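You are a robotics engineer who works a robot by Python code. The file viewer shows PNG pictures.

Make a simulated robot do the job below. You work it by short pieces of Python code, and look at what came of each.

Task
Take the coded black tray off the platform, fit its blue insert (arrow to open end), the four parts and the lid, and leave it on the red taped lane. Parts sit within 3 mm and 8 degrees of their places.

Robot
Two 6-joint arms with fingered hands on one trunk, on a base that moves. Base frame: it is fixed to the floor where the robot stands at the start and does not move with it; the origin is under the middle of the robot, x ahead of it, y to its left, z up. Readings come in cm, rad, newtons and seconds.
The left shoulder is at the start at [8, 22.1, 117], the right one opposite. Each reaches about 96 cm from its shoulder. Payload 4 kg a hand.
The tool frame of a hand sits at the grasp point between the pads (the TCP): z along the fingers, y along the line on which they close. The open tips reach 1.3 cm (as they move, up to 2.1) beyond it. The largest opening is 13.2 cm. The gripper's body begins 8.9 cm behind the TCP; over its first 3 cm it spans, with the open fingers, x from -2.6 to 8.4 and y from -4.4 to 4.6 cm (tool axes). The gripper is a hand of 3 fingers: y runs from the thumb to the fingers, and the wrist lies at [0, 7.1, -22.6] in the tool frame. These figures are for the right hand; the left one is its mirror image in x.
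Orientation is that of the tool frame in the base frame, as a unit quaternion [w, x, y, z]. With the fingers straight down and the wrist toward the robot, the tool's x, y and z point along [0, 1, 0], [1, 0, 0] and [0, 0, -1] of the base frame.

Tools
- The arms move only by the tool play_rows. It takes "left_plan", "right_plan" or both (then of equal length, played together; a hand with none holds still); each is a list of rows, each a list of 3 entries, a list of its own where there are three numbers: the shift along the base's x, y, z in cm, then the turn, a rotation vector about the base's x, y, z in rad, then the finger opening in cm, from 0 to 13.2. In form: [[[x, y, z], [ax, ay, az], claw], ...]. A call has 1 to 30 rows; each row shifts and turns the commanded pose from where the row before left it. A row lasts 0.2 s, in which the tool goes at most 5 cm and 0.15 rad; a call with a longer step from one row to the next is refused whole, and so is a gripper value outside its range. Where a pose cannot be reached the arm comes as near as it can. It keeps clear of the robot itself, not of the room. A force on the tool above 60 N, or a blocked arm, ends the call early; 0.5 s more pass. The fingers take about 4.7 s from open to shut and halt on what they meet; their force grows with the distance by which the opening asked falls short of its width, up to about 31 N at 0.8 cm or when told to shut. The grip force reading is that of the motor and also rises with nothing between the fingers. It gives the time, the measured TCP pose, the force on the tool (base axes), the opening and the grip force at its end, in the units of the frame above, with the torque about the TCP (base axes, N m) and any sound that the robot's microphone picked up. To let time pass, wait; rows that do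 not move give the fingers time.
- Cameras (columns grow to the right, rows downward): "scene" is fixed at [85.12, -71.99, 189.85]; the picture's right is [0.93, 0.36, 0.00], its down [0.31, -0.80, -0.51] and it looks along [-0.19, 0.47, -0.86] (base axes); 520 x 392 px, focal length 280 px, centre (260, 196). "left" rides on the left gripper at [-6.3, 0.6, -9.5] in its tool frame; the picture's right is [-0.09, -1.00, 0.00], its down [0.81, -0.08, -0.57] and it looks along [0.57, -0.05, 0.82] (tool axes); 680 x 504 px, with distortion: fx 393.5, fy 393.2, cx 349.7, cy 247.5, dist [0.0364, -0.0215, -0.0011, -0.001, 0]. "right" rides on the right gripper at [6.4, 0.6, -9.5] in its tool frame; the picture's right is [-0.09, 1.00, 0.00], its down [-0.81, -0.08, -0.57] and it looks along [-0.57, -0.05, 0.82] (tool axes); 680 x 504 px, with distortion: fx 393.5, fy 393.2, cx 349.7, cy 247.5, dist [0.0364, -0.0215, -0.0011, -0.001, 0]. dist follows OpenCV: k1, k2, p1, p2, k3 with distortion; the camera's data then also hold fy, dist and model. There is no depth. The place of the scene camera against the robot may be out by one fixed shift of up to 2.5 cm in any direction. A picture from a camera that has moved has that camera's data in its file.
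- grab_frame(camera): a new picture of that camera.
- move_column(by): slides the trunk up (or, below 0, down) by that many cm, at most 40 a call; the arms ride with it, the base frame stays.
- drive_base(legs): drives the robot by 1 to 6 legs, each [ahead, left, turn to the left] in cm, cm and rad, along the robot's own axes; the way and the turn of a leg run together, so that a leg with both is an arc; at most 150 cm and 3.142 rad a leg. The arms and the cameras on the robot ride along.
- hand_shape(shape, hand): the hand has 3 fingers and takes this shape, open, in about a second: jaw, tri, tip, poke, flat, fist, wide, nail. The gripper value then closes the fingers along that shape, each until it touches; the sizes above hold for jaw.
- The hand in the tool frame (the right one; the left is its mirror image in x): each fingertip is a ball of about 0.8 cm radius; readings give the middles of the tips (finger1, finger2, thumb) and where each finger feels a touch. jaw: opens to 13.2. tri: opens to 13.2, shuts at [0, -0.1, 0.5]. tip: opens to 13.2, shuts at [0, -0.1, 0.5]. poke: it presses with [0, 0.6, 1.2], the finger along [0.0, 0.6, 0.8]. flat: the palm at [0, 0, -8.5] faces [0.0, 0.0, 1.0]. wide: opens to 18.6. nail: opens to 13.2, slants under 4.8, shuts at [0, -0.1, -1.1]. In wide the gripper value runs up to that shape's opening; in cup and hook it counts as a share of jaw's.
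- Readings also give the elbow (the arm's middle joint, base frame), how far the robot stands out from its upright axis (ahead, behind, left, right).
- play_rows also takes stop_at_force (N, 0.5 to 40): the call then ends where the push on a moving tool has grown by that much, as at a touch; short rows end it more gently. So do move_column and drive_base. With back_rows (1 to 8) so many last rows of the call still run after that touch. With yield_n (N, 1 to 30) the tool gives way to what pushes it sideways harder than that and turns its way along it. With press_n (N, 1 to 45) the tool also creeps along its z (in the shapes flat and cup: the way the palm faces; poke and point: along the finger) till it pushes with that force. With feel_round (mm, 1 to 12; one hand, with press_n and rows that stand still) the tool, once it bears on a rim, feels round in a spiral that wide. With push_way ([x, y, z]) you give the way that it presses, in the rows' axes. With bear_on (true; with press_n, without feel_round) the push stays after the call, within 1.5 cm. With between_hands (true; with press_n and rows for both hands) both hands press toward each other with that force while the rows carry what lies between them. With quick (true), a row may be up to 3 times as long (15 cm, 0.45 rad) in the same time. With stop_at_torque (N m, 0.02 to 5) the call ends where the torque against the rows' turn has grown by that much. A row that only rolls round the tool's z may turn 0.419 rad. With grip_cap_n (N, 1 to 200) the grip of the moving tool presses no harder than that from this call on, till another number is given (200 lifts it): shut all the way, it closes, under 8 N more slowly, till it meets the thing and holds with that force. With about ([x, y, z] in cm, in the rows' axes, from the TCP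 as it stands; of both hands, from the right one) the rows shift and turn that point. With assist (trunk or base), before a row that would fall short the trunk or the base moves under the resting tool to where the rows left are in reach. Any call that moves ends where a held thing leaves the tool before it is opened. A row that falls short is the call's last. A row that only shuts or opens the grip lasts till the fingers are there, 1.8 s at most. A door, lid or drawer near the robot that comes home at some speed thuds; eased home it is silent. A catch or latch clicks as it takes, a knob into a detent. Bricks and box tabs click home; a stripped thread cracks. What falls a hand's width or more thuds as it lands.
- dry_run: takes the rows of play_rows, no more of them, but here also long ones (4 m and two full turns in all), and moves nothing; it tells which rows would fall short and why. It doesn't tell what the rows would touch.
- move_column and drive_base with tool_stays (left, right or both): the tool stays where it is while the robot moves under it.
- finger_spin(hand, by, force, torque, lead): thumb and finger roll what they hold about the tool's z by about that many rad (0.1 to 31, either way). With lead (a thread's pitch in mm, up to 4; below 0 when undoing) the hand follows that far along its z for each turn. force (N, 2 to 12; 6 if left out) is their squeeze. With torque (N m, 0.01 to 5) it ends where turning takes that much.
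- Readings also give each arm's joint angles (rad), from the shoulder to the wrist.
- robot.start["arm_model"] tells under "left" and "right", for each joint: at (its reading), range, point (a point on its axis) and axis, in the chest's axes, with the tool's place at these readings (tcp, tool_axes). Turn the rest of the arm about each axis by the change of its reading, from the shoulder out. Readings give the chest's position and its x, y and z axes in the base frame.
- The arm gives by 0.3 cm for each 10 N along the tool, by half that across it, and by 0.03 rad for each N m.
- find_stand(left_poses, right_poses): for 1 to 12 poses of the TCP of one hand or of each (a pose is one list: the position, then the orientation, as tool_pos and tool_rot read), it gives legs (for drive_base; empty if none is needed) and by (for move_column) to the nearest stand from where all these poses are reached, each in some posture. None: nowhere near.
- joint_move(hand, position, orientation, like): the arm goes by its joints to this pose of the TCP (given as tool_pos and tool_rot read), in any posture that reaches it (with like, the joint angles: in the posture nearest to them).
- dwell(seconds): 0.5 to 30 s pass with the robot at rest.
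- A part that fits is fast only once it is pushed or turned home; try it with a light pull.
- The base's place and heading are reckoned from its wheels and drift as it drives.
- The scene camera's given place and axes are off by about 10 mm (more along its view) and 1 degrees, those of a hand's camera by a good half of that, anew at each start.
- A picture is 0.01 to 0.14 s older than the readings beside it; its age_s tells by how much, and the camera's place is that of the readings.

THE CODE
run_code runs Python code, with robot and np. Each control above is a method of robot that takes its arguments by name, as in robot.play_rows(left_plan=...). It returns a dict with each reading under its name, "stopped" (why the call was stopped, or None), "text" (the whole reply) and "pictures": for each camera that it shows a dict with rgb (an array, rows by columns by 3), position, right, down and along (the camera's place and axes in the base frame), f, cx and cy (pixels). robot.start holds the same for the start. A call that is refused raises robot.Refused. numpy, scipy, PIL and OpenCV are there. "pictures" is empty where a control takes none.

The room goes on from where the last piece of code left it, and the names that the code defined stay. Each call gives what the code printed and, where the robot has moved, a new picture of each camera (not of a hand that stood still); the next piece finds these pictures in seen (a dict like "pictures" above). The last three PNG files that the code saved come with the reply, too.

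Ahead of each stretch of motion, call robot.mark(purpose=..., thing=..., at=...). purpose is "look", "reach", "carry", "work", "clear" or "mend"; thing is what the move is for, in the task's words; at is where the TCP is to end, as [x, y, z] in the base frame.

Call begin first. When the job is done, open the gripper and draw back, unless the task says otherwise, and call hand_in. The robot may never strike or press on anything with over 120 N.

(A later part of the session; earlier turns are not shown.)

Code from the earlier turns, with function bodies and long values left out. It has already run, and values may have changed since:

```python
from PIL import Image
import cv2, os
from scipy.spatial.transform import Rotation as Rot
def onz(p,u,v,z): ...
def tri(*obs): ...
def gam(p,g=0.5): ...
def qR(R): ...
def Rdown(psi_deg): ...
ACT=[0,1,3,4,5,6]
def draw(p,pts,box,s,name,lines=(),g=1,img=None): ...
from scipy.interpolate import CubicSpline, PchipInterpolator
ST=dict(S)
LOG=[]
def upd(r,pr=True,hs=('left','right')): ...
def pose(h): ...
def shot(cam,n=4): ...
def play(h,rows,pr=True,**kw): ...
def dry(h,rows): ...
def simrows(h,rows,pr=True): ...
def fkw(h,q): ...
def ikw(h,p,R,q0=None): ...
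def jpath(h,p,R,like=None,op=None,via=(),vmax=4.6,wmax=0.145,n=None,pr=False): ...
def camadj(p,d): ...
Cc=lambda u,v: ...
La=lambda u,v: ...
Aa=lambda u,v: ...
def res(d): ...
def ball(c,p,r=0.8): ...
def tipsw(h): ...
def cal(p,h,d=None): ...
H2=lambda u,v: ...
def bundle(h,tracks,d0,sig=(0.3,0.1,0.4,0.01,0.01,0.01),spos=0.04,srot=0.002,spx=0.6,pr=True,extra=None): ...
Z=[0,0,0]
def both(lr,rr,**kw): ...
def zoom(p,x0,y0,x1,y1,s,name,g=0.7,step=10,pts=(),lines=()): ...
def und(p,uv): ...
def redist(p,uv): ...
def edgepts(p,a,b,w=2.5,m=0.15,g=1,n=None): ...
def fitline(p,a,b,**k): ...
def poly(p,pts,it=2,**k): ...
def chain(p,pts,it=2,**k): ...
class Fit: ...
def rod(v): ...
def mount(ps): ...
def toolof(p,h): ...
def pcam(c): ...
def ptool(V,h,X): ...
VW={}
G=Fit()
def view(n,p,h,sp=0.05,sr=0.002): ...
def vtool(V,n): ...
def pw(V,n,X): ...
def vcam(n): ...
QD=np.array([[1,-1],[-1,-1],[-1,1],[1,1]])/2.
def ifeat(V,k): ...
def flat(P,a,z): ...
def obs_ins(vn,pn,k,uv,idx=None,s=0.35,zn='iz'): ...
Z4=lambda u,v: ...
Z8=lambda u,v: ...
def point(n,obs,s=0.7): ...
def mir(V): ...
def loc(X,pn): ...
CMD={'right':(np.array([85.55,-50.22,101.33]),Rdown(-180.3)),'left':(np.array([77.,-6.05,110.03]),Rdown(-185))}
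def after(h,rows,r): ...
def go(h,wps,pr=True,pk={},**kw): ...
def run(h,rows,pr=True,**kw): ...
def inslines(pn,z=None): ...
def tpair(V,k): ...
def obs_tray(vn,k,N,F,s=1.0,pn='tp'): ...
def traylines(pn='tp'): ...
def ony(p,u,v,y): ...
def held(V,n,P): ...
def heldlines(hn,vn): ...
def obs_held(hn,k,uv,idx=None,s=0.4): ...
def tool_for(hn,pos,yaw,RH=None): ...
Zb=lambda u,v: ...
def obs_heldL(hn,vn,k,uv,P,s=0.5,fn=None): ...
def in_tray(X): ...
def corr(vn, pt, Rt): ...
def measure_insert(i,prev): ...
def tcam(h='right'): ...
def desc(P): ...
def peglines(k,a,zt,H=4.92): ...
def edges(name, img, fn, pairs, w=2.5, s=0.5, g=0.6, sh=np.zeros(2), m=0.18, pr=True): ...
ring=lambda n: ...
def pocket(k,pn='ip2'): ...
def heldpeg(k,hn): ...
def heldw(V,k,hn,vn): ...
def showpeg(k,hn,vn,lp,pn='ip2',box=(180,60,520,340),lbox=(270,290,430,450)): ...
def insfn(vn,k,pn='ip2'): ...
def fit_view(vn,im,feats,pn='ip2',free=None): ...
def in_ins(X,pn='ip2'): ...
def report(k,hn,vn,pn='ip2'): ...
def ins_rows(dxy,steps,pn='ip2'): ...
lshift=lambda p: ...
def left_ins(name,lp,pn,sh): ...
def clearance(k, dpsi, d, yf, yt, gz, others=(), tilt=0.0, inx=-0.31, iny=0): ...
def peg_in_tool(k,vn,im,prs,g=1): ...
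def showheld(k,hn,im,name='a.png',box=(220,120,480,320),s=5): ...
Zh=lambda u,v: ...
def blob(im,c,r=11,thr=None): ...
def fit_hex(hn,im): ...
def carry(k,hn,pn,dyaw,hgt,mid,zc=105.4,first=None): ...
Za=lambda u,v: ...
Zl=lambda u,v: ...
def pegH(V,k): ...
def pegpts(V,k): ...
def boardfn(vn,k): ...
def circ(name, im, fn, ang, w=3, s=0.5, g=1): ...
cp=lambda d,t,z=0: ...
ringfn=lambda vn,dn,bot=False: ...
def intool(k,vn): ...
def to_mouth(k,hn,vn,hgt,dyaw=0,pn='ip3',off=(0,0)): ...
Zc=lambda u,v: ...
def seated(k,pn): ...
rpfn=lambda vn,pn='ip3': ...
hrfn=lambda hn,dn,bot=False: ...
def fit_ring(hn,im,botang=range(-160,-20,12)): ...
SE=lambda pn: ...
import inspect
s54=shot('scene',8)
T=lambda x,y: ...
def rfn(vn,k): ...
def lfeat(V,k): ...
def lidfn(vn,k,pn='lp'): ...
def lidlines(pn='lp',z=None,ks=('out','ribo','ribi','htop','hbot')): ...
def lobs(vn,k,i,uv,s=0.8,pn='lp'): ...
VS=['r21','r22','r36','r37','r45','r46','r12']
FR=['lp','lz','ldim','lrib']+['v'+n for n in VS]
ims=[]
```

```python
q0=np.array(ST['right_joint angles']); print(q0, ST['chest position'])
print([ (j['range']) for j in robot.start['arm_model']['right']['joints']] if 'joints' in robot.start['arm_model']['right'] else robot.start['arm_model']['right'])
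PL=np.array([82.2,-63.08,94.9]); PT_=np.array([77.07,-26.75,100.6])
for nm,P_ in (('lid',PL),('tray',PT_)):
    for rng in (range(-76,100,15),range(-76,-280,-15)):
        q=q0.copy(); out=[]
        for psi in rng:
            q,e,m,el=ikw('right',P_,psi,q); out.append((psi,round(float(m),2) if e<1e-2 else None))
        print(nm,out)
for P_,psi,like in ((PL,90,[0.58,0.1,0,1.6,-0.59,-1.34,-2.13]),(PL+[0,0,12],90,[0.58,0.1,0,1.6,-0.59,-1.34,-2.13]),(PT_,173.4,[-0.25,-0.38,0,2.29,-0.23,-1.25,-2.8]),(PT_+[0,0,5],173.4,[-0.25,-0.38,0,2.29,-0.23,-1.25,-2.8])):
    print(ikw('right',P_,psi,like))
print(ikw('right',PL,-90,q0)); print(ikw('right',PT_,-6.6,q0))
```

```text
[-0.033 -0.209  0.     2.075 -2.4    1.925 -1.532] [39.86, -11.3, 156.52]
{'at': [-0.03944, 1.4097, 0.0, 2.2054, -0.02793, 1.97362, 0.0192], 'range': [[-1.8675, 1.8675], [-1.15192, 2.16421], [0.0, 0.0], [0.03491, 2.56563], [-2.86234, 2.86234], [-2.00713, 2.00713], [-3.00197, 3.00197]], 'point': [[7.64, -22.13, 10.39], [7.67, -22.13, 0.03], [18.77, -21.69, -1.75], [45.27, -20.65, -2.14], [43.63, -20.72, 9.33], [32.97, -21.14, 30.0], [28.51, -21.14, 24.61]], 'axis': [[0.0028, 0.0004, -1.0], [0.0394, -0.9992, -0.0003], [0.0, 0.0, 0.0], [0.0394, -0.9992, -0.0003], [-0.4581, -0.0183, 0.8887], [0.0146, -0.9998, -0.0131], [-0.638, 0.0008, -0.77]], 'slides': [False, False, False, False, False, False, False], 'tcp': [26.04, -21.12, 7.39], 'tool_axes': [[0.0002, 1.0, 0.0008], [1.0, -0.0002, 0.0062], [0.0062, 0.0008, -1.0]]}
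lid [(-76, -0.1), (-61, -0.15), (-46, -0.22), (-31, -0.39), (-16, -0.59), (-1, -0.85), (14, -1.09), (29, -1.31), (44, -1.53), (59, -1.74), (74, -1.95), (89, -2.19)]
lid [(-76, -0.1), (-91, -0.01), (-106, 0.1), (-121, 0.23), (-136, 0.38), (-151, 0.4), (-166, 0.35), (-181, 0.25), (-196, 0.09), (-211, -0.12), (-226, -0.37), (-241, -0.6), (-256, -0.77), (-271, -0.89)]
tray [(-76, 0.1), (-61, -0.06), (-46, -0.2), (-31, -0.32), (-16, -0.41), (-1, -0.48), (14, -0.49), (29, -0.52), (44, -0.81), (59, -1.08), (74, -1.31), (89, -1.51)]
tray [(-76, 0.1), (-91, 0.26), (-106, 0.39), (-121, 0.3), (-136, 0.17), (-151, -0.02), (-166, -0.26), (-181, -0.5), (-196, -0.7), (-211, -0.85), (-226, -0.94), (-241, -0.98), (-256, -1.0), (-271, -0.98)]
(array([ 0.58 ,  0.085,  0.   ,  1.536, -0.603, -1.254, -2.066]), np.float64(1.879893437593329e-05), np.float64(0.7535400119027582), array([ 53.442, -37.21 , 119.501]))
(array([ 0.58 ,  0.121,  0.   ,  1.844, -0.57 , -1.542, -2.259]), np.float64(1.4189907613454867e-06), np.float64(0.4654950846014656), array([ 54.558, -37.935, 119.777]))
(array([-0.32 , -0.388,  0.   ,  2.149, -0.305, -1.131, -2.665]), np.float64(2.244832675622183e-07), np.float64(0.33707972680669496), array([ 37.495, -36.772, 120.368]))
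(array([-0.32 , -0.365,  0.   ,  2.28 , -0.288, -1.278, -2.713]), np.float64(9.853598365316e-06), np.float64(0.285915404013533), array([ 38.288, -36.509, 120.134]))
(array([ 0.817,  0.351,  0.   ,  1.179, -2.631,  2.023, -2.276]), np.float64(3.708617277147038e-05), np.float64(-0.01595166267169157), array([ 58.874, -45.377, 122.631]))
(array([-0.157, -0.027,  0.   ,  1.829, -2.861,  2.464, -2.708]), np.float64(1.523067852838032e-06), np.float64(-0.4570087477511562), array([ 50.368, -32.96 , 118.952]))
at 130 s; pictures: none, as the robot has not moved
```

```python
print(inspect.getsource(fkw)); 
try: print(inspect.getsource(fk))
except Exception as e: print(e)
qa,e,m,el=ikw('right',[76.5,-32,110],-95,q0); print(qa,m)
qb,e,m,el=ikw('right',PL+[0,0,9],90.4,[0.58,0.1,0,1.6,-0.59,-1.34,-2.13]); print(qb,m)
for qs in (q0,qa):
    for t in np.linspace(0,1,16):
        F=fkw('right',qs+(qb-qs)*t); print(round(t,2),F[0].round(1),'z',F[1][:,2].round(2),'y',F[1][:,1].round(2),'wrist',(F[0]+F[1]@[0,7.1,-22.6]).round(1),'cam',(F[0]+F[1]@[7,0.6,-9.5]).round(1))
    print()
```

```text
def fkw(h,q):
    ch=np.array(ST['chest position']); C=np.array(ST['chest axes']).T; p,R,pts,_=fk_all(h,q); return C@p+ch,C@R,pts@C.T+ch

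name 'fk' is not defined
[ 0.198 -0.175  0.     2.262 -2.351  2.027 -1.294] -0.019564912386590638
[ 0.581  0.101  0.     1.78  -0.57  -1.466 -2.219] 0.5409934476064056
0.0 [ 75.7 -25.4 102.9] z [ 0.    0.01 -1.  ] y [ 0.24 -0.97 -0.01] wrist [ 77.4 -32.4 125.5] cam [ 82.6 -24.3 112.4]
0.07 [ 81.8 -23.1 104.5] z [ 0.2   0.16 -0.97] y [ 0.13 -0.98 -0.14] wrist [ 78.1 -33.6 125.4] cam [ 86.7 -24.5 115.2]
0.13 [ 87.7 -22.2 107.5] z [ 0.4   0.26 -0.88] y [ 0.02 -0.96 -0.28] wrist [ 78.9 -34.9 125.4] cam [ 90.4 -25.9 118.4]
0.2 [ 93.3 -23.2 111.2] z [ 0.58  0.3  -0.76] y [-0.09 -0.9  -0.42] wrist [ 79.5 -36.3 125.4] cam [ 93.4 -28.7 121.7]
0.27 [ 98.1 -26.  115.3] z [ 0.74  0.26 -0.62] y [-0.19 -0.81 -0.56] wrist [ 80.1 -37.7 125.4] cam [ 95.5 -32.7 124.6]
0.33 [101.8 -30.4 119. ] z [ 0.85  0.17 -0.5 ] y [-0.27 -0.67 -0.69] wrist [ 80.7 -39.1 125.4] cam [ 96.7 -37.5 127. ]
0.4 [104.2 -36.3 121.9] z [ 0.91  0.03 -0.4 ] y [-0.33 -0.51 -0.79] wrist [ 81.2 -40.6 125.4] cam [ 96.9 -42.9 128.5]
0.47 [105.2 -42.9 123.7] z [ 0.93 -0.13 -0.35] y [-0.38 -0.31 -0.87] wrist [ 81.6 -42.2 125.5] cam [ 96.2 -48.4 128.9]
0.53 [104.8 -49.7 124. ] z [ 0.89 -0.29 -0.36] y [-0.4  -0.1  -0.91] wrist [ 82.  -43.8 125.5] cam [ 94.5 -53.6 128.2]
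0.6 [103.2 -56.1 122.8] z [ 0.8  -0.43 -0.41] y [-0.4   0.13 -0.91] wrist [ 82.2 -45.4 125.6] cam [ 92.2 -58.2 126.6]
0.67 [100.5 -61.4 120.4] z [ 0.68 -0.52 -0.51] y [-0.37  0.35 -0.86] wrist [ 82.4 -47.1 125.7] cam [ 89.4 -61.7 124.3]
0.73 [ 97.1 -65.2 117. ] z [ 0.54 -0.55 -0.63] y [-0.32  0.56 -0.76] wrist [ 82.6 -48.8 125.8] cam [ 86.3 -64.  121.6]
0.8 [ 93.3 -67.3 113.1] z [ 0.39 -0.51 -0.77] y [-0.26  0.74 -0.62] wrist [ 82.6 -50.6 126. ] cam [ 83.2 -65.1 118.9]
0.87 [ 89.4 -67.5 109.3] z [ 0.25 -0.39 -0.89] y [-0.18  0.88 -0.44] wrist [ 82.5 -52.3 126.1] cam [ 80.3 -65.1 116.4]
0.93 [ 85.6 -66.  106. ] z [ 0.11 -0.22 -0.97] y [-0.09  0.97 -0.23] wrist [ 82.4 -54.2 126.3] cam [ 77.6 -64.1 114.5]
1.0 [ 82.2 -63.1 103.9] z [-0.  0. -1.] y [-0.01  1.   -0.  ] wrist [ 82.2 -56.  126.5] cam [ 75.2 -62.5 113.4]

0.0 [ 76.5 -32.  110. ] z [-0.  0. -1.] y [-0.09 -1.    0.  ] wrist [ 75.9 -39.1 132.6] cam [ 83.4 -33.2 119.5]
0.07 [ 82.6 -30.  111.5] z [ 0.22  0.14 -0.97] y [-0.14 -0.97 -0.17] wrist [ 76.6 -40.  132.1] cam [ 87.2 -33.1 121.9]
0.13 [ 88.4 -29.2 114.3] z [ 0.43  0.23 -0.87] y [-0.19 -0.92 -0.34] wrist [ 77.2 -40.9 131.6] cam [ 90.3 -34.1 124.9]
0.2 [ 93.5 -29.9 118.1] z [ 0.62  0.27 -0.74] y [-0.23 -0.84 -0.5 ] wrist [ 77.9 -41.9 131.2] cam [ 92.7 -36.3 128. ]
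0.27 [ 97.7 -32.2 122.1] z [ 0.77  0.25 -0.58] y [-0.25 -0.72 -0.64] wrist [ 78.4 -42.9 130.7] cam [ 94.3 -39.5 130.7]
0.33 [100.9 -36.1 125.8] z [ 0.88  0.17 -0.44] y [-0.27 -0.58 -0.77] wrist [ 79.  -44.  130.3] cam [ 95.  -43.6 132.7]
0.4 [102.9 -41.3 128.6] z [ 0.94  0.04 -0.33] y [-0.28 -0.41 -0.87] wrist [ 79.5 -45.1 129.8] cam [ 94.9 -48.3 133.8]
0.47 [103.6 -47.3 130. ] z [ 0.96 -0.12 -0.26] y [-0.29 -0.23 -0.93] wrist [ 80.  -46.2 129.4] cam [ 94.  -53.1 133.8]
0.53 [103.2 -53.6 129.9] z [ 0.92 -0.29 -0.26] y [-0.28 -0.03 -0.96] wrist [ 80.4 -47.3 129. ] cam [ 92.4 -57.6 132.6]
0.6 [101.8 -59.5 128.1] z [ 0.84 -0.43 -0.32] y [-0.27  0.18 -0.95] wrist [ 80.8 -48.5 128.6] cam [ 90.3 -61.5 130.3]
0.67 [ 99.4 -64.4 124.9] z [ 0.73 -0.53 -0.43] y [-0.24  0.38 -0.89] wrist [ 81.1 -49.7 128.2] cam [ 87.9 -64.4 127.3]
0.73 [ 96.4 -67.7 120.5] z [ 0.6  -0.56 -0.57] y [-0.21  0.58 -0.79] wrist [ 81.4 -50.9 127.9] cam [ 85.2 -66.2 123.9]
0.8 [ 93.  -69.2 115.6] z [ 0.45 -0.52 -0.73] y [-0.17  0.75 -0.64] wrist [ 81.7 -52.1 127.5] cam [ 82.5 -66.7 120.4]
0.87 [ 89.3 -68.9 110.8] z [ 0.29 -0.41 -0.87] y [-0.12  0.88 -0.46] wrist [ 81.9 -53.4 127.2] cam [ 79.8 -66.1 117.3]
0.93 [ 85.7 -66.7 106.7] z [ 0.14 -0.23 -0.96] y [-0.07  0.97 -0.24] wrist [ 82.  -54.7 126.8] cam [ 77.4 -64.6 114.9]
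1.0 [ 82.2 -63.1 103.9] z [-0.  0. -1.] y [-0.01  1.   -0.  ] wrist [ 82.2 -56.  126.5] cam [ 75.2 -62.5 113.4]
at 130 s; pictures: none, as the robot has not moved
```

```python
PA=np.array([82.2,-63.08,101.5])
qb,e,m,el=ikw('right',PA,90.4,qb)
qv=(q0+qb)/2+np.array([0,-0.04,0,0.06,0,0,0])
rows=jpath('right',PA,90.4,like=qb,op=4.0,via=[qv],pr=True); print(len(rows)); simrows('right',rows)
print(max(np.linalg.norm(r[0]) for r in rows),max(np.linalg.norm(r[1]) for r in rows))
if len(rows)<=30: print(robot.dry_run(right_plan=rows)['text'])
print(CMD['right'][0],pose('right')[0],Rot.from_matrix(pose('right')[1]@CMD['right'][1].T).as_rotvec())
```

```text
[[ 75.9 -25.2 102.8   0.    0.   -1. ]
 [ 76.9 -24.8 103.    0.    0.   -1. ]
 [ 78.8 -23.9 103.5   0.1   0.1  -1. ]
 [ 81.6 -22.9 104.6   0.2   0.2  -1. ]
 [ 84.4 -22.3 105.9   0.3   0.2  -0.9]
 [ 87.2 -22.1 107.5   0.4   0.3  -0.9]
 [ 89.9 -22.3 109.3   0.5   0.3  -0.8]
 [ 92.5 -23.  111.2   0.6   0.3  -0.8]
 [ 94.9 -24.2 113.2   0.7   0.3  -0.7]
 [ 97.1 -25.8 115.2   0.7   0.3  -0.6]
 [ 99.  -27.8 117.1   0.8   0.2  -0.6]
 [100.6 -30.3 118.8   0.8   0.2  -0.5]
 [101.9 -33.1 120.3   0.9   0.1  -0.5]
 [102.9 -36.2 121.5   0.9   0.   -0.4]
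 [103.6 -39.5 122.4   0.9  -0.   -0.4]
 [103.8 -42.9 122.9   0.9  -0.1  -0.4]
 [103.7 -46.4 123.1   0.9  -0.2  -0.4]
 [103.3 -49.8 122.9   0.9  -0.3  -0.4]
 [102.6 -53.2 122.2   0.8  -0.4  -0.4]
 [101.6 -56.2 121.2   0.8  -0.4  -0.4]
 [100.3 -59.  119.8   0.7  -0.5  -0.5]
 [ 98.8 -61.5 118.1   0.7  -0.5  -0.5]
 [ 97.1 -63.5 116.2   0.6  -0.5  -0.6]
 [ 95.3 -65.1 114.2   0.5  -0.5  -0.7]
 [ 93.4 -66.2 112.    0.4  -0.5  -0.8]
 [ 91.5 -66.8 109.9   0.4  -0.5  -0.8]
 [ 89.5 -66.9 107.8   0.3  -0.4  -0.9]
 [ 87.6 -66.5 105.8   0.2  -0.3  -0.9]
 [ 85.7 -65.8 104.1   0.1  -0.2  -1. ]
 [ 84.  -64.6 102.6   0.1  -0.1  -1. ]
 [ 82.8 -63.6 101.8   0.   -0.   -1. ]
 [ 82.2 -63.1 101.5   0.    0.   -1. ]]
31
margins [0.12, 0.2, 0.31, 0.43, 0.52, 0.52, 0.53, 0.54, 0.55, 0.55, 0.56, 0.57, 0.58, 0.59, 0.6, 0.61, 0.63, 0.64, 0.65, 0.67, 0.68, 0.7, 0.71, 0.73, 0.75, 0.77, 0.78, 0.8, 0.72, 0.64, 0.6] q end [ 0.58  0.09  1.72 -0.57 -1.41 -2.18] elbow [ 54. -37. 120.]
3.4861238150317013 0.14045610542260115
[ 75.988 -25.469 102.743] [ 75.92 -25.25 102.83] [ 0.008 -0.001 -0.004]
at 130 s; pictures: none, as the robot has not moved
```

```python
rows=jpath('right',PA,90.4,like=qb,op=4.0,via=[qv],n=30)
print(max(np.linalg.norm(r[0]) for r in rows),max(np.linalg.norm(r[1]) for r in rows))
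print(robot.dry_run(right_plan=rows)['text'])
# smallest singular value of the Jacobian along the way
f=PchipInterpolator([0,.5,1],np.array([q0,qv,qb]))
def Jac(h,q):
    p,R,_=fkw(h,q); J=[]
    for i in ACT:
        d=q.copy(); d[i]+=1e-5; p2,R2,_=fkw(h,d); J.append(np.r_[(p2-p)/100,Rot.from_matrix(R2@R.T).as_rotvec()*0.2]/1e-5)
    return np.array(J).T
print([(round(t,2),round(np.linalg.det(Jac('right',f(t)))*1e4,2)) for t in np.linspace(0,1,16)])
```

```text
3.6089393869154343 0.14545296170685523
right hand would fall short: row 18 (row 18: the arm can't take that pose from this posture; short by 2.9 cm and 0.122 rad; another posture of the arm reaches the last pose; with assist the robot looks for a place from which the rows are in reach)
right fingertips at the last pose, as now bent (base frame): [[81.0, -60.8, 100.9], [83.4, -60.8, 100.9], [82.3, -65.7, 101.0]]
[(np.float64(0.0), np.float64(-2.77)), (np.float64(0.07), np.float64(-2.98)), (np.float64(0.13), np.float64(-3.04)), (np.float64(0.2), np.float64(-2.97)), (np.float64(0.27), np.float64(-2.74)), (np.float64(0.33), np.float64(-2.37)), (np.float64(0.4), np.float64(-1.86)), (np.float64(0.47), np.float64(-1.24)), (np.float64(0.53), np.float64(-0.51)), (np.float64(0.6), np.float64(0.27)), (np.float64(0.67), np.float64(1.09)), (np.float64(0.73), np.float64(1.9)), (np.float64(0.8), np.float64(2.66)), (np.float64(0.87), np.float64(3.33)), (np.float64(0.93), np.float64(3.86)), (np.float64(1.0), np.float64(4.22))]
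at 130 s; pictures: scene
```

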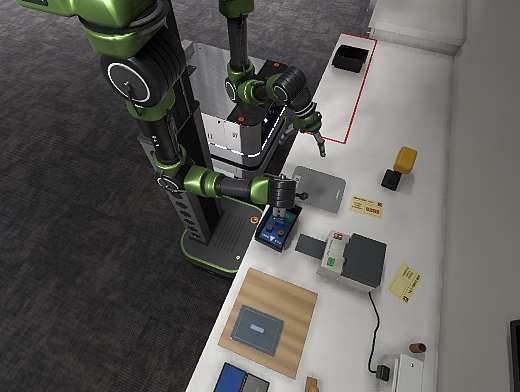

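```python
def qtrace(h,rows):
    p,R=pose(h); q=np.array(ST[h+'_joint angles']); out=[]
    for dp,dr,o in rows:
        p=p+dp; R=Rot.from_rotvec(dr).as_matrix()@R; q,e,mar,el=ikw(h,p,R,q); out.append(q[ACT])
    return np.array(out)
print(qtrace('right',rows)[14:22].round(2))
res={}
for d6 in (-0.08,-0.05,-0.02,0.02,0.05,0.08):
    qv2=qv+np.array([0,0,0,0,0,d6,0]); rw=jpath('right',PA,90.4,like=qb,op=4.0,via=[qv2],n=30); res[d6]=rw
    print(d6,round(max(np.linalg.norm(r[1]) for r in rw),3),qtrace('right',rw)[15:20,4].round(2),robot.dry_run(right_plan=rw)['text'].split('\n')[0][:200])
```

```text
[[ 0.27 -0.1   1.96 -1.5   0.27 -1.85]
 [ 0.29 -0.09  1.95 -1.43  0.15 -1.87]
 [ 0.31 -0.08  1.93 -1.39  0.03 -1.88]
 [ 0.34 -0.07  1.92 -1.3  -0.09 -1.93]
 [ 0.36 -0.05  1.91 -1.23 -0.21 -1.95]
 [ 0.38 -0.04  1.89 -1.17 -0.33 -1.97]
 [ 0.4  -0.03  1.87 -1.1  -0.45 -1.99]
 [ 0.42 -0.02  1.86 -1.04 -0.57 -2.02]]
-0.08 0.145 [ 0.13  0.01 -0.11 -0.23 -0.35] right hand would fall short: row 18 (row 18: the arm can't take that pose from this posture; short by 3.5 cm and 0.14 rad; another posture of the arm reaches the last pose; with assist the robot looks
-0.05 0.145 [ 0.14  0.02 -0.1  -0.22 -0.34] right hand would fall short: row 18 (row 18: the arm can't take that pose from this posture; short by 3.4 cm and 0.14 rad; another posture of the arm reaches the last pose; with assist the robot looks
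-0.02 0.145 [ 0.14  0.02 -0.1  -0.22 -0.33] right hand would fall short: row 18 (row 18: the arm can't take that pose from this posture; short by 3.3 cm and 0.14 rad; another posture of the arm reaches the last pose; with assist the robot looks
0.02 0.145 [ 0.15  0.03 -0.09 -0.21 -0.33] every row is in reach
0.05 0.146 [ 0.16  0.04 -0.08 -0.2  -0.32] right hand would fall short: row 18, 19, 20 (row 18: the arm can't take that pose from this posture; short by 2.8 cm and 0.122 rad; another posture of the arm reaches the last pose; with assist the ro
0.08 0.146 [ 0.17  0.05 -0.07 -0.19 -0.31] right hand would fall short: row 18 (row 18: the arm can't take that pose from this posture; short by 2.4 cm and 0.105 rad; another posture of the arm reaches the last pose; with assist the robot look
at 130 s; pictures: scene
```

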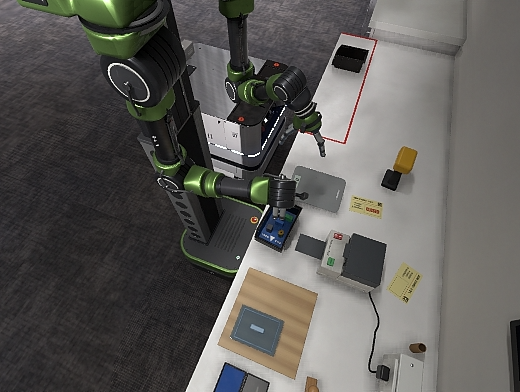

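```python
import linecache
def perturb(rows,ax,amp,k0=17.3,w=17):
    p,R=pose('right'); Rs=[R]
    for dp,dr,o in rows: Rs.append(rod(dr)@Rs[-1])
    N=len(rows); g=np.interp(np.arange(N+1),[0,k0-4,k0+4,N],[0,1,1,0])
    Rs=[rod(np.array(ax)*amp*gi)@Ri for gi,Ri in zip(g,Rs)]
    return [[rows[i][0],Rot.from_matrix(Rs[i+1]@Rs[i].T).as_rotvec().tolist(),rows[i][2]] for i in range(N)]
qs=f(0.573); J=Jac('right',qs)[3:]/0.2; ax=np.cross(J[:,3],J[:,4]); print(qs,ax)
for d6 in (0.02,0.08,0.14):
    rw=jpath('right',PA,90.4,like=qb,op=4.0,via=[qv+np.array([0,0,0,0,0,d6,0])],n=30); res[d6]=rw; out=[]
    for amp in (-0.016,-0.012,-0.008,-0.004,0,0.004,0.008,0.012,0.016):
        t=robot.dry_run(right_plan=perturb(rw,ax,amp))['text']; out.append((amp,'ok' if t.startswith('every') else t.split('(')[0][29:]))
    print(d6,out)
```

```text
[ 0.319 -0.078  0.     1.933 -1.354  0.015 -1.904] [-0.247 -0.947 -0.207]
0.02 [(-0.016, 'row 18, 19, 20, 21, 22, 23, 24, 25, 26, 27, 28, 29, 30 '), (-0.012, 'row 18, 19, 20, 21, 22, 23, 24, 25, 26, 27, 28, 29, 30 '), (-0.008, 'row 18, 19, 20, 21, 22, 23, 24, 25, 26, 27, 28, 29, 30 '), (-0.004, 'row 18, 19, 20, 21, 22 '), (0, 'ok'), (0.004, 'ok'), (0.008, 'ok'), (0.012, 'ok'), (0.016, 'row 18, 19, 20 ')]
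0.08 [(-0.016, 'row 18, 19, 20, 21, 22, 23, 24, 25, 26, 27, 28, 29, 30 '), (-0.012, 'row 18, 19, 20, 21, 22, 23, 24, 25, 26, 27, 28, 29, 30 '), (-0.008, 'row 18, 19, 20, 21, 22, 23, 24, 25, 26, 27, 28, 29, 30 '), (-0.004, 'row 18, 19, 20 '), (0, 'row 18 '), (0.004, 'ok'), (0.008, 'ok'), (0.012, 'ok'), (0.016, 'row 18, 19, 20 ')]
0.14 [(-0.016, 'row 18, 19, 20, 21, 22, 23, 24, 25, 26, 27, 28, 29, 30 '), (-0.012, 'row 18, 19, 20, 21, 22, 23, 24, 25, 26, 27, 28, 29, 30 '), (-0.008, 'row 18, 19, 20, 21, 22, 23, 24, 25, 26, 27, 28, 29, 30 '), (-0.004, 'row 18, 19, 20, 21, 22 '), (0, 'row 18 '), (0.004, 'ok'), (0.008, 'ok'), (0.012, 'ok'), (0.016, 'row 18, 19, 20 ')]
at 130 s; pictures: scene
```

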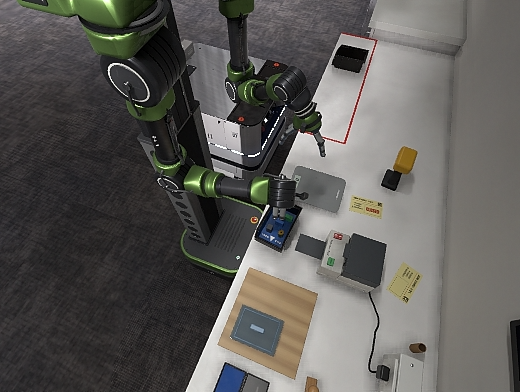

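```python
rows=perturb(res[0.08],ax,0.008)
assert robot.dry_run(right_plan=rows)['text'].startswith('every')
robot.mark(purpose='reach',thing='lid',at=[82.2,-63.1,94.9])
r=run('right',rows); print(r['right_fingertips'])
r55=shot('right',8); view('r55',r55,'right',0.1,0.005)
draw(vcam('r55'),[],(0,0,680,504),2,'a.png',lines=lidlines(),g=0.8)
l55=shot('left',8); s55=shot('scene',8)
```

```text
t 136.5 stopped None chest [39.91, -11.46, 156.42]
  right [82.23, -63.11, 101.4] psi 90.7 z [-0.002  0.004 -1.   ] F [0.5, 0.2, 0.1] M [-0.01, 0.01, 0.02] open 3.99 gf 0.1 q [0.586, 0.087, 0.0, 1.73, -0.569, -1.408, -2.19]
  cmd [ 82.268 -63.299 101.413] meas-cmd [-0.038  0.189 -0.013] [-0.004  0.005  0.001] touch None []
[[1.21, 2.82, 0.49], [-1.27, 2.7, 0.54], [-0.03, -2.89, 0.39]]
at 137 s; pictures: scene, right, a.png
```

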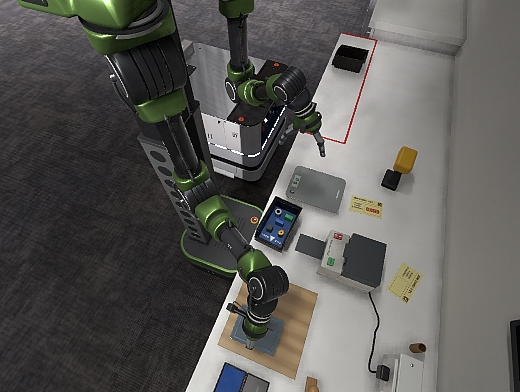

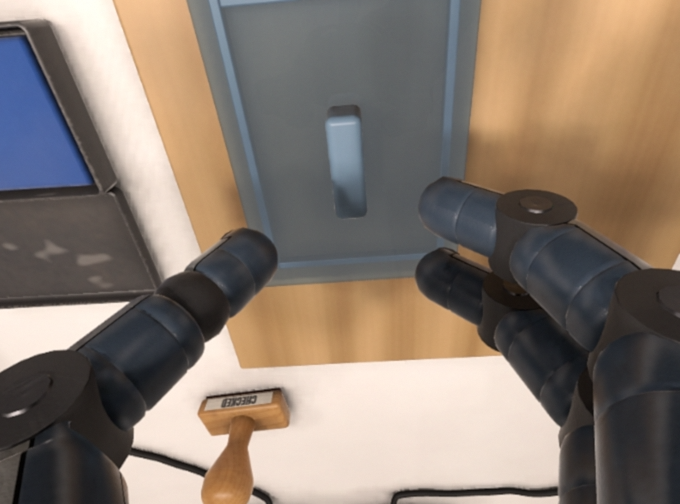

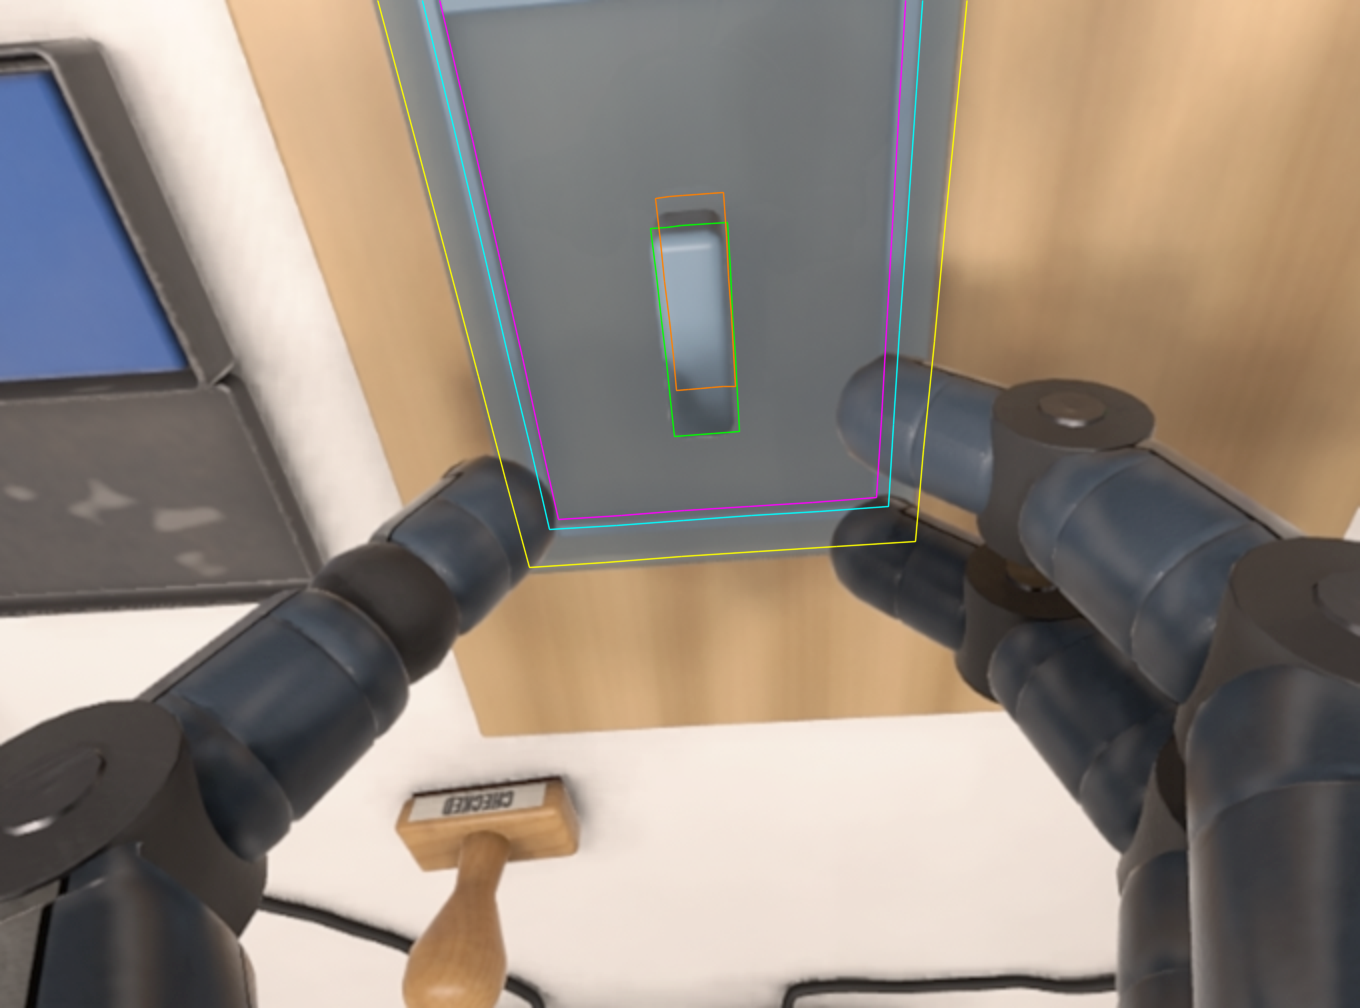

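```python
G.prior['vr55']=(np.zeros(6),np.array([.15]*3+[.005]*3))
for w,sh in ((4,np.array([0.5,2.5])),(2,np.zeros(2))):
    a1=edges('r55 lo',r55,lidfn('r55','out'),[(0,1,.25,.85),(3,2,.42,.85),(0,3,.1,.75)],w=w,g=1,sh=sh)
    if w==4: lobs('r55','ribi',1,H2(447,13),1.0)
    else:
        a2=edges('r55 lri',r55,lidfn('r55','ribi'),[(0,1,.2,1),(3,2,.4,.95),(0,3,.1,.8),(1,2,0,.22)],w=1.5,g=1)
        a3=edges('r55 lro',r55,lidfn('r55','ribo'),[(0,1,.3,.95),(3,2,.4,.9)],w=1.5,g=1)
    G.solve(FR+['vr55']); G.show(*FR[:4],'vr55')
print(a1(G.v).round(1),a2(G.v).round(1),a3(G.v).round(1)); print([ (n,(G.v['v'+n]-G.prior['v'+n][0]).round(3)) for n in VS])
draw(vcam('r55'),[],(170,0,500,300),4,'a.png',lines=lidlines(),g=0.8)
view('l55',l55,'left',0.2,0.01)
zoom(l55,270,215,440,400,7,'b.png',g=0.5,step=10)
```

```text
rms 0.52 ; worst: [('r55 lid ribi1', 4.2)]
lp [82.2338, -63.1026, 0.0072] sd [0.08, 0.052, 0.003]
lz [93.3254] sd [0.115]
ldim [14.4828, 10.6033] sd [0.085, 0.066]
lrib [12.3105, 9.1006, 0.317, -0.1899, 0.015] sd [0.072, 0.063, 0.011, 0.042, 0.032]
vr55 [-0.1145, 0.0581, 0.0582, 0.0011, -0.0006, 0.0014] sd [0.113, 0.068, 0.067, 0.005, 0.004, 0.004]
  no edge (0, 3, 0.1, 0.75)
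  no edge (0, 3, 0.1, 0.8)
rms 0.52 ; worst: [('r55 lid ribi1', 4.5)]
lp [82.2488, -63.1001, 0.0067] sd [0.08, 0.052, 0.002]
lz [93.3711] sd [0.12]
ldim [14.475, 10.5655] sd [0.085, 0.075]
lrib [12.335, 9.0802, 0.3174, -0.2027, -0.0048] sd [0.072, 0.066, 0.009, 0.044, 0.035]
vr55 [-0.1086, 0.0613, -0.0334, 0.0004, 0.0015, 0.0018] sd [0.11, 0.067, 0.071, 0.005, 0.005, 0.004]
[ 0.2 -0.1  0.3  0.1] [-0.2 -0.4 -0.6 -0.4 -0.2 -0. ] [-0.2 -0.1  0.3  0.3]
[('r21', array([ 0.007, -0.009,  0.007, -0.001,  0.   , -0.001])), ('r22', array([0., 0., 0., 0., 0., 0.])), ('r36', array([ 0.093,  0.029, -0.017, -0.   , -0.003, -0.001])), ('r37', array([0., 0., 0., 0., 0., 0.])), ('r45', array([-0.055,  0.004,  0.028, -0.001, -0.001, -0.001])), ('r46', array([0., 0., 0., 0., 0., 0.])), ('r12', array([-0.003, -0.042, -0.011, -0.002, -0.   ,  0.001]))]
at 137 s; pictures: a.png, b.png
```

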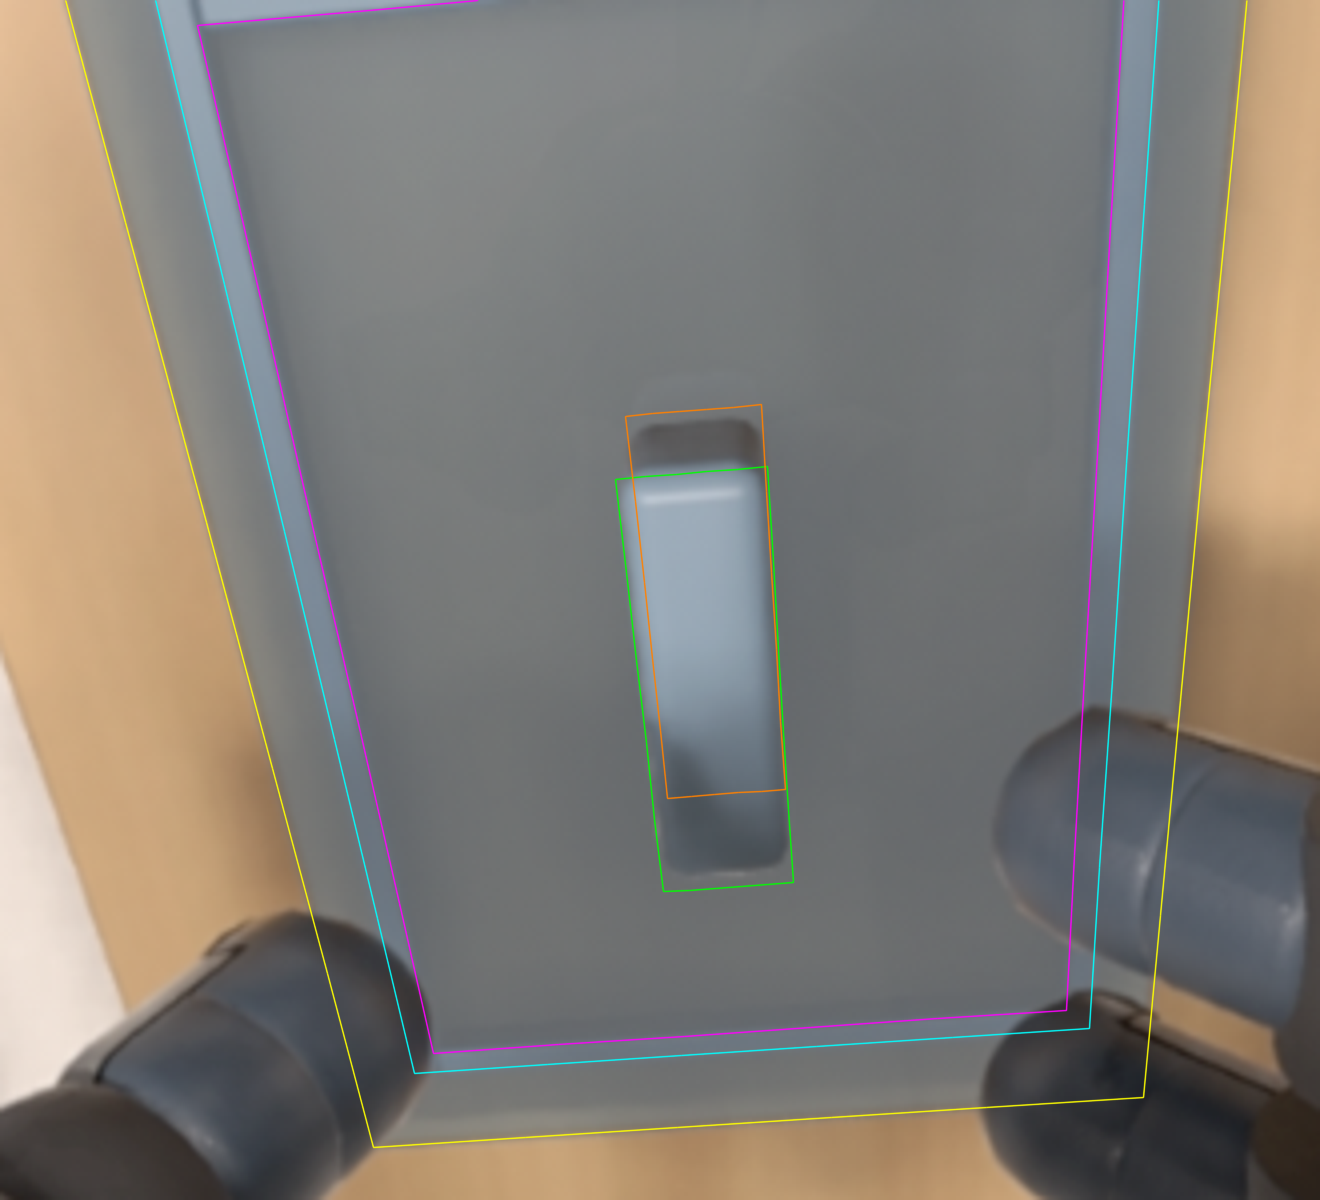

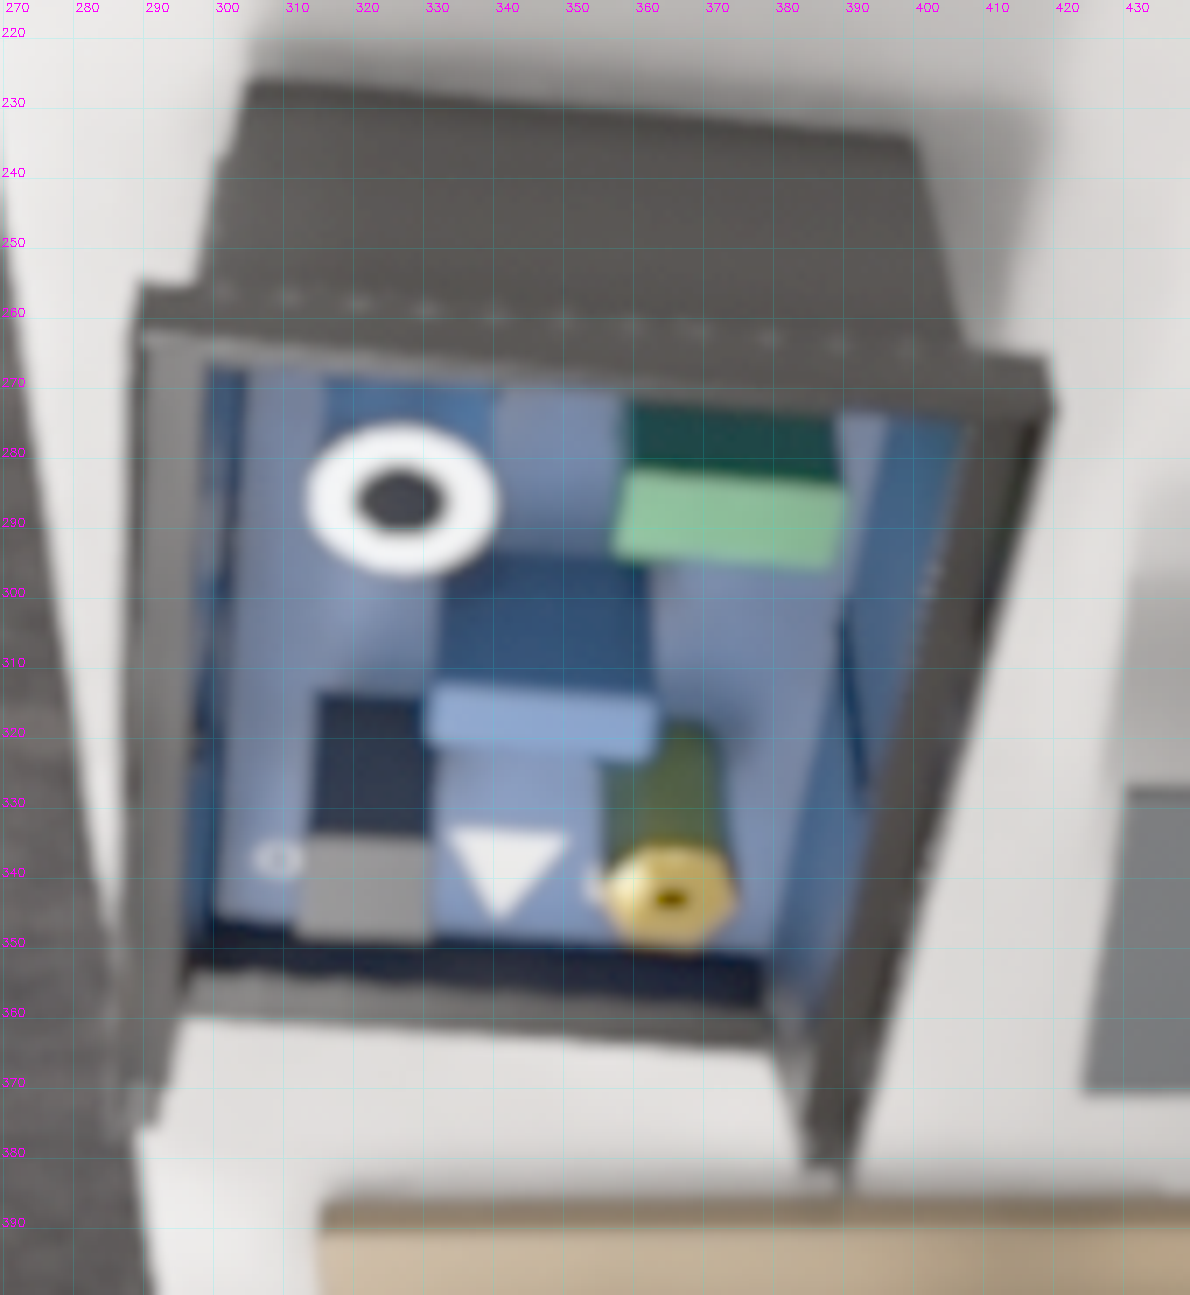

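```python
for k in ['h16','h17','h18','hsq','hsq2','hrect','hrect2']: print(k,G.v[k])
print([ (L['time_s'],L['right_opening'],L['right_grasp_force'],L['right_fingertips']) for L in LOG if L.get('right_grasp_force',0)>5][::3])
p_,R_=vtool(G.v,'r55'); print(p_,R_[:,2],np.degrees(np.arctan2(R_[1,1],R_[0,1])))
```

```text
h16 [-0.065  0.32   2.091  0.046 -0.01   0.004]
h17 [-0.067  0.296  2.1    0.058 -0.006  0.004]
h18 [-0.062  0.295  2.093  0.057 -0.006  0.004]
hsq [ 0.005  0.086 -0.506  0.042  0.014 -0.033]
hsq2 [-0.006  0.088 -0.515  0.036  0.011 -0.035]
hrect [ 0.037 -0.048 -0.176  0.047  0.01  -0.002]
hrect2 [ 0.055 -0.083 -0.2    0.027  0.007  0.011]
[(44.9, 0.98, 19.8, [[1.26, 0.99, 0.49], [-1.25, 1.07, 0.53], [-0.05, -1.41, 0.3]]), (51.0, 0.95, 19.9, [[1.26, 0.99, 0.49], [-1.25, 1.07, 0.53], [-0.04, -1.24, 0.26]]), (69.2, 1.63, 10.5, [[1.2, 1.62, 0.41], [-1.15, 1.63, 0.52], [0.03, -1.63, 0.34]]), (81.8, 1.39, 6.2, [[1.2, 1.4, 0.65], [-1.16, 1.28, 0.5], [0.02, -1.49, 0.26]]), (87.5, 1.31, 8.7, [[1.2, 1.38, 0.61], [-1.16, 1.37, 0.47], [0.02, -1.49, 0.26]]), (100.2, 1.26, 8.4, [[1.14, 1.32, 0.57], [-1.16, 1.3, 0.47], [-0.03, -1.41, 0.24]]), (108.6, 1.18, 8.6, [[1.14, 1.32, 0.57], [-1.23, 1.17, 0.48], [-0.03, -1.41, 0.24]]), (119.8, 1.68, 9.4, [[1.23, 1.66, 0.51], [-1.23, 1.46, 0.54], [-0.06, -1.66, 0.38]]), (127.4, 1.72, 9.1, [[1.21, 1.69, 0.44], [-1.23, 1.46, 0.54], [-0.04, -1.7, 0.44]])]
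[ 82.132 -63.1   101.364] [-0.002  0.005 -1.   ] 90.77280897569992
at 137 s; pictures: none, as the robot has not moved
```

```python
Rt=Rdown(90.4)@rod([-0.04,0,0])
cp,cR=corr('r55',np.array([82.25,-63.08,95.0]),Rt)
r=go('right',[(cp,cR,2.9)],pk=dict(vmax=1.6))
r56=shot('right',6); view('r56',r56,'right',0.15,0.005)
draw(vcam('r56'),[],(0,0,680,504),2,'a.png',lines=lidlines(),g=0.8)
```

```text
t 138.0 stopped None chest [39.91, -11.47, 156.42]
  right [82.23, -63.2, 94.98] psi 90.1 z [-0.002  0.038 -0.999] F [0.3, 0.4, -1.0] M [0.02, -0.02, 0.01] open 2.82 gf 0.0 q [0.602, 0.093, 0.0, 1.545, -0.555, -1.271, -2.107]
  cmd [ 82.385 -63.28   95.049] meas-cmd [-0.155  0.08  -0.069] [-0.005  0.007 -0.002] touch None []
at 138 s; pictures: scene, right, a.png
```

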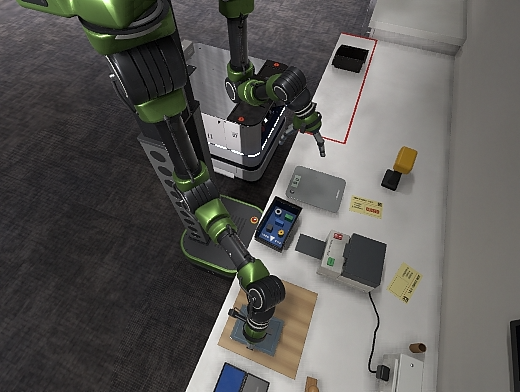

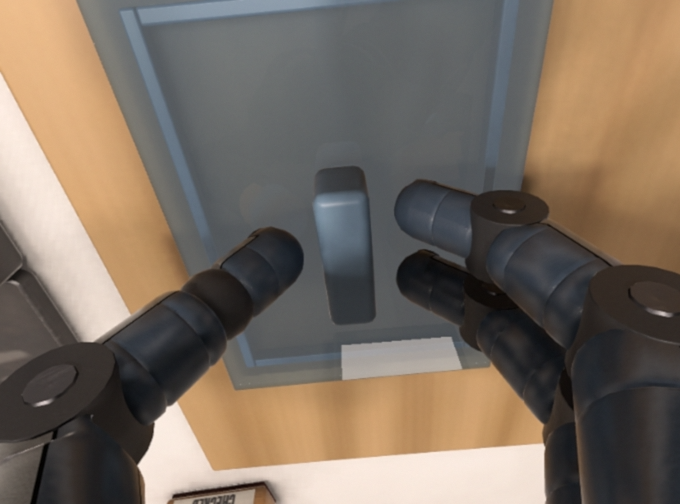

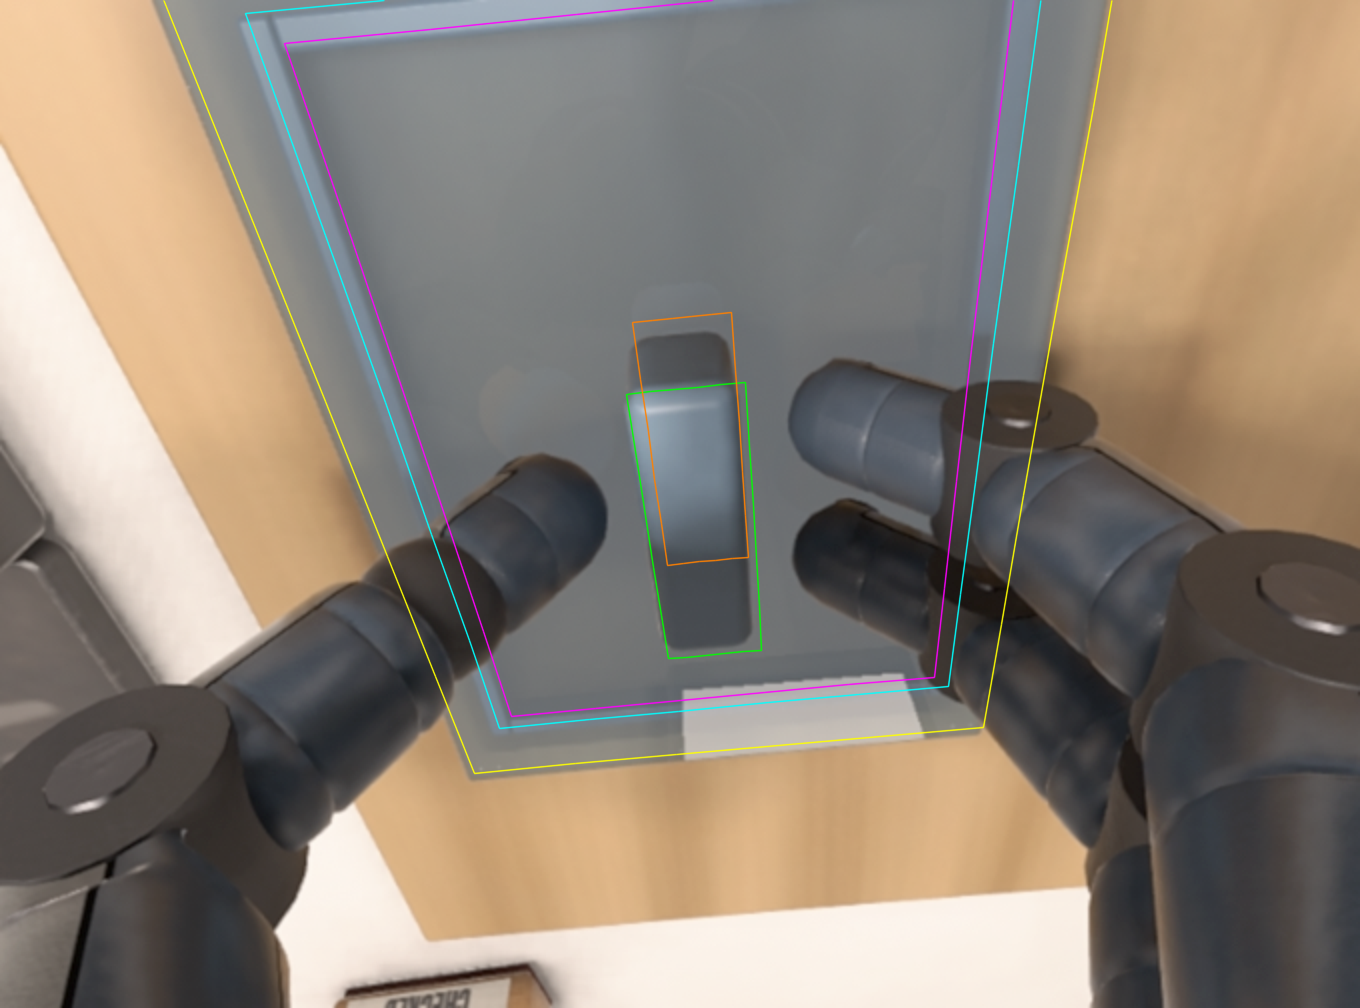

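```python
G.terms=[t for t in G.terms if t[0]!='r55 lid ribi1']
LF={'out':[(0,1,.45,.9),(3,2,.5,.9),(0,3,0.02,.4),(0,3,.42,.9)],'ribi':[(0,1,.5,1),(3,2,.55,.95),(1,2,0,.6)],'ribo':[(0,1,.5,1),(3,2,.55,.95),(1,2,0.03,.25)]}
for w,sh in ((2.5,np.array([-1.5,2.])),(2,np.zeros(2))):
    aa=[edges('r56 l'+k,r56,lidfn('r56',k),prs,w=w,g=1,sh=sh,s=0.4) for k,prs in LF.items()]
    G.solve(FR+['vr55','vr56'])
G.show(*FR[:4],'vr55','vr56'); print([a(G.v).round(1) for a in aa]); print(vtool(G.v,'r56')[0])
r=run('right',[[Z,Z,1.9],[Z,Z,0.0],[Z,Z,0.0]],grip_cap_n=13); print(r['right_fingertips'])
r57=shot('right',8); view('r57',r57,'right',0.15,0.005)
draw(vcam('r56'),[],(0,0,680,504),2,'a.png',lines=lidlines(),g=0.8,img=r57['rgb'])
```

```text
no edge (0, 1, 0.45, 0.9)
  no edge (1, 2, 0.03, 0.25)
rms 0.46 ; worst: [('r56 lribi', 2.3)]
  no edge (0, 1, 0.45, 0.9)
  no edge (0, 3, 0.02, 0.4)
  no edge (0, 1, 0.5, 1)
  no edge (1, 2, 0.03, 0.25)
rms 0.4 ; worst: []
lp [82.2681, -63.1105, 0.0069] sd [0.066, 0.049, 0.002]
lz [93.4065] sd [0.098]
ldim [14.4547, 10.5455] sd [0.075, 0.06]
lrib [12.3292, 9.0749, 0.3276, -0.214, -0.0119] sd [0.061, 0.056, 0.008, 0.035, 0.029]
vr55 [-0.083, 0.0508, -0.0383, 0.0001, 0.0007, 0.0007] sd [0.09, 0.064, 0.065, 0.005, 0.005, 0.004]
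vr56 [-0.0259, 0.0695, -0.0599, -0.0012, 0.0009, 0.0009] sd [0.085, 0.053, 0.063, 0.005, 0.004, 0.004]
[array([ 0.3, -0.1,  0.1, -0.1]), array([-1.2, -1.2, -0.3,  0.2]), array([-0. ,  0.1,  0.7,  1.2])]
[ 82.16  -63.099  94.998]
t 139.8 stopped None chest [39.92, -11.48, 156.42]
  right [82.23, -63.19, 94.97] psi 90.1 z [-0.002  0.038 -0.999] F [0.1, -0.7, -0.1] M [-0.01, 0.01, 0.03] open 1.59 gf 12.7 q [0.602, 0.093, 0.0, 1.545, -0.555, -1.269, -2.107]
  cmd [ 82.385 -63.28   95.049] meas-cmd [-0.155  0.09  -0.079] [-0.005  0.007 -0.002] touch [[1.26, 0.74, 0.42], [-1.2, 0.81, 0.37], [0.0, -0.55, 0.28]] []
[[1.22, 1.25, 0.4], [-1.18, 1.37, 0.46], [-0.04, -1.33, 0.15]]
at 140 s; pictures: scene, right, a.png
```

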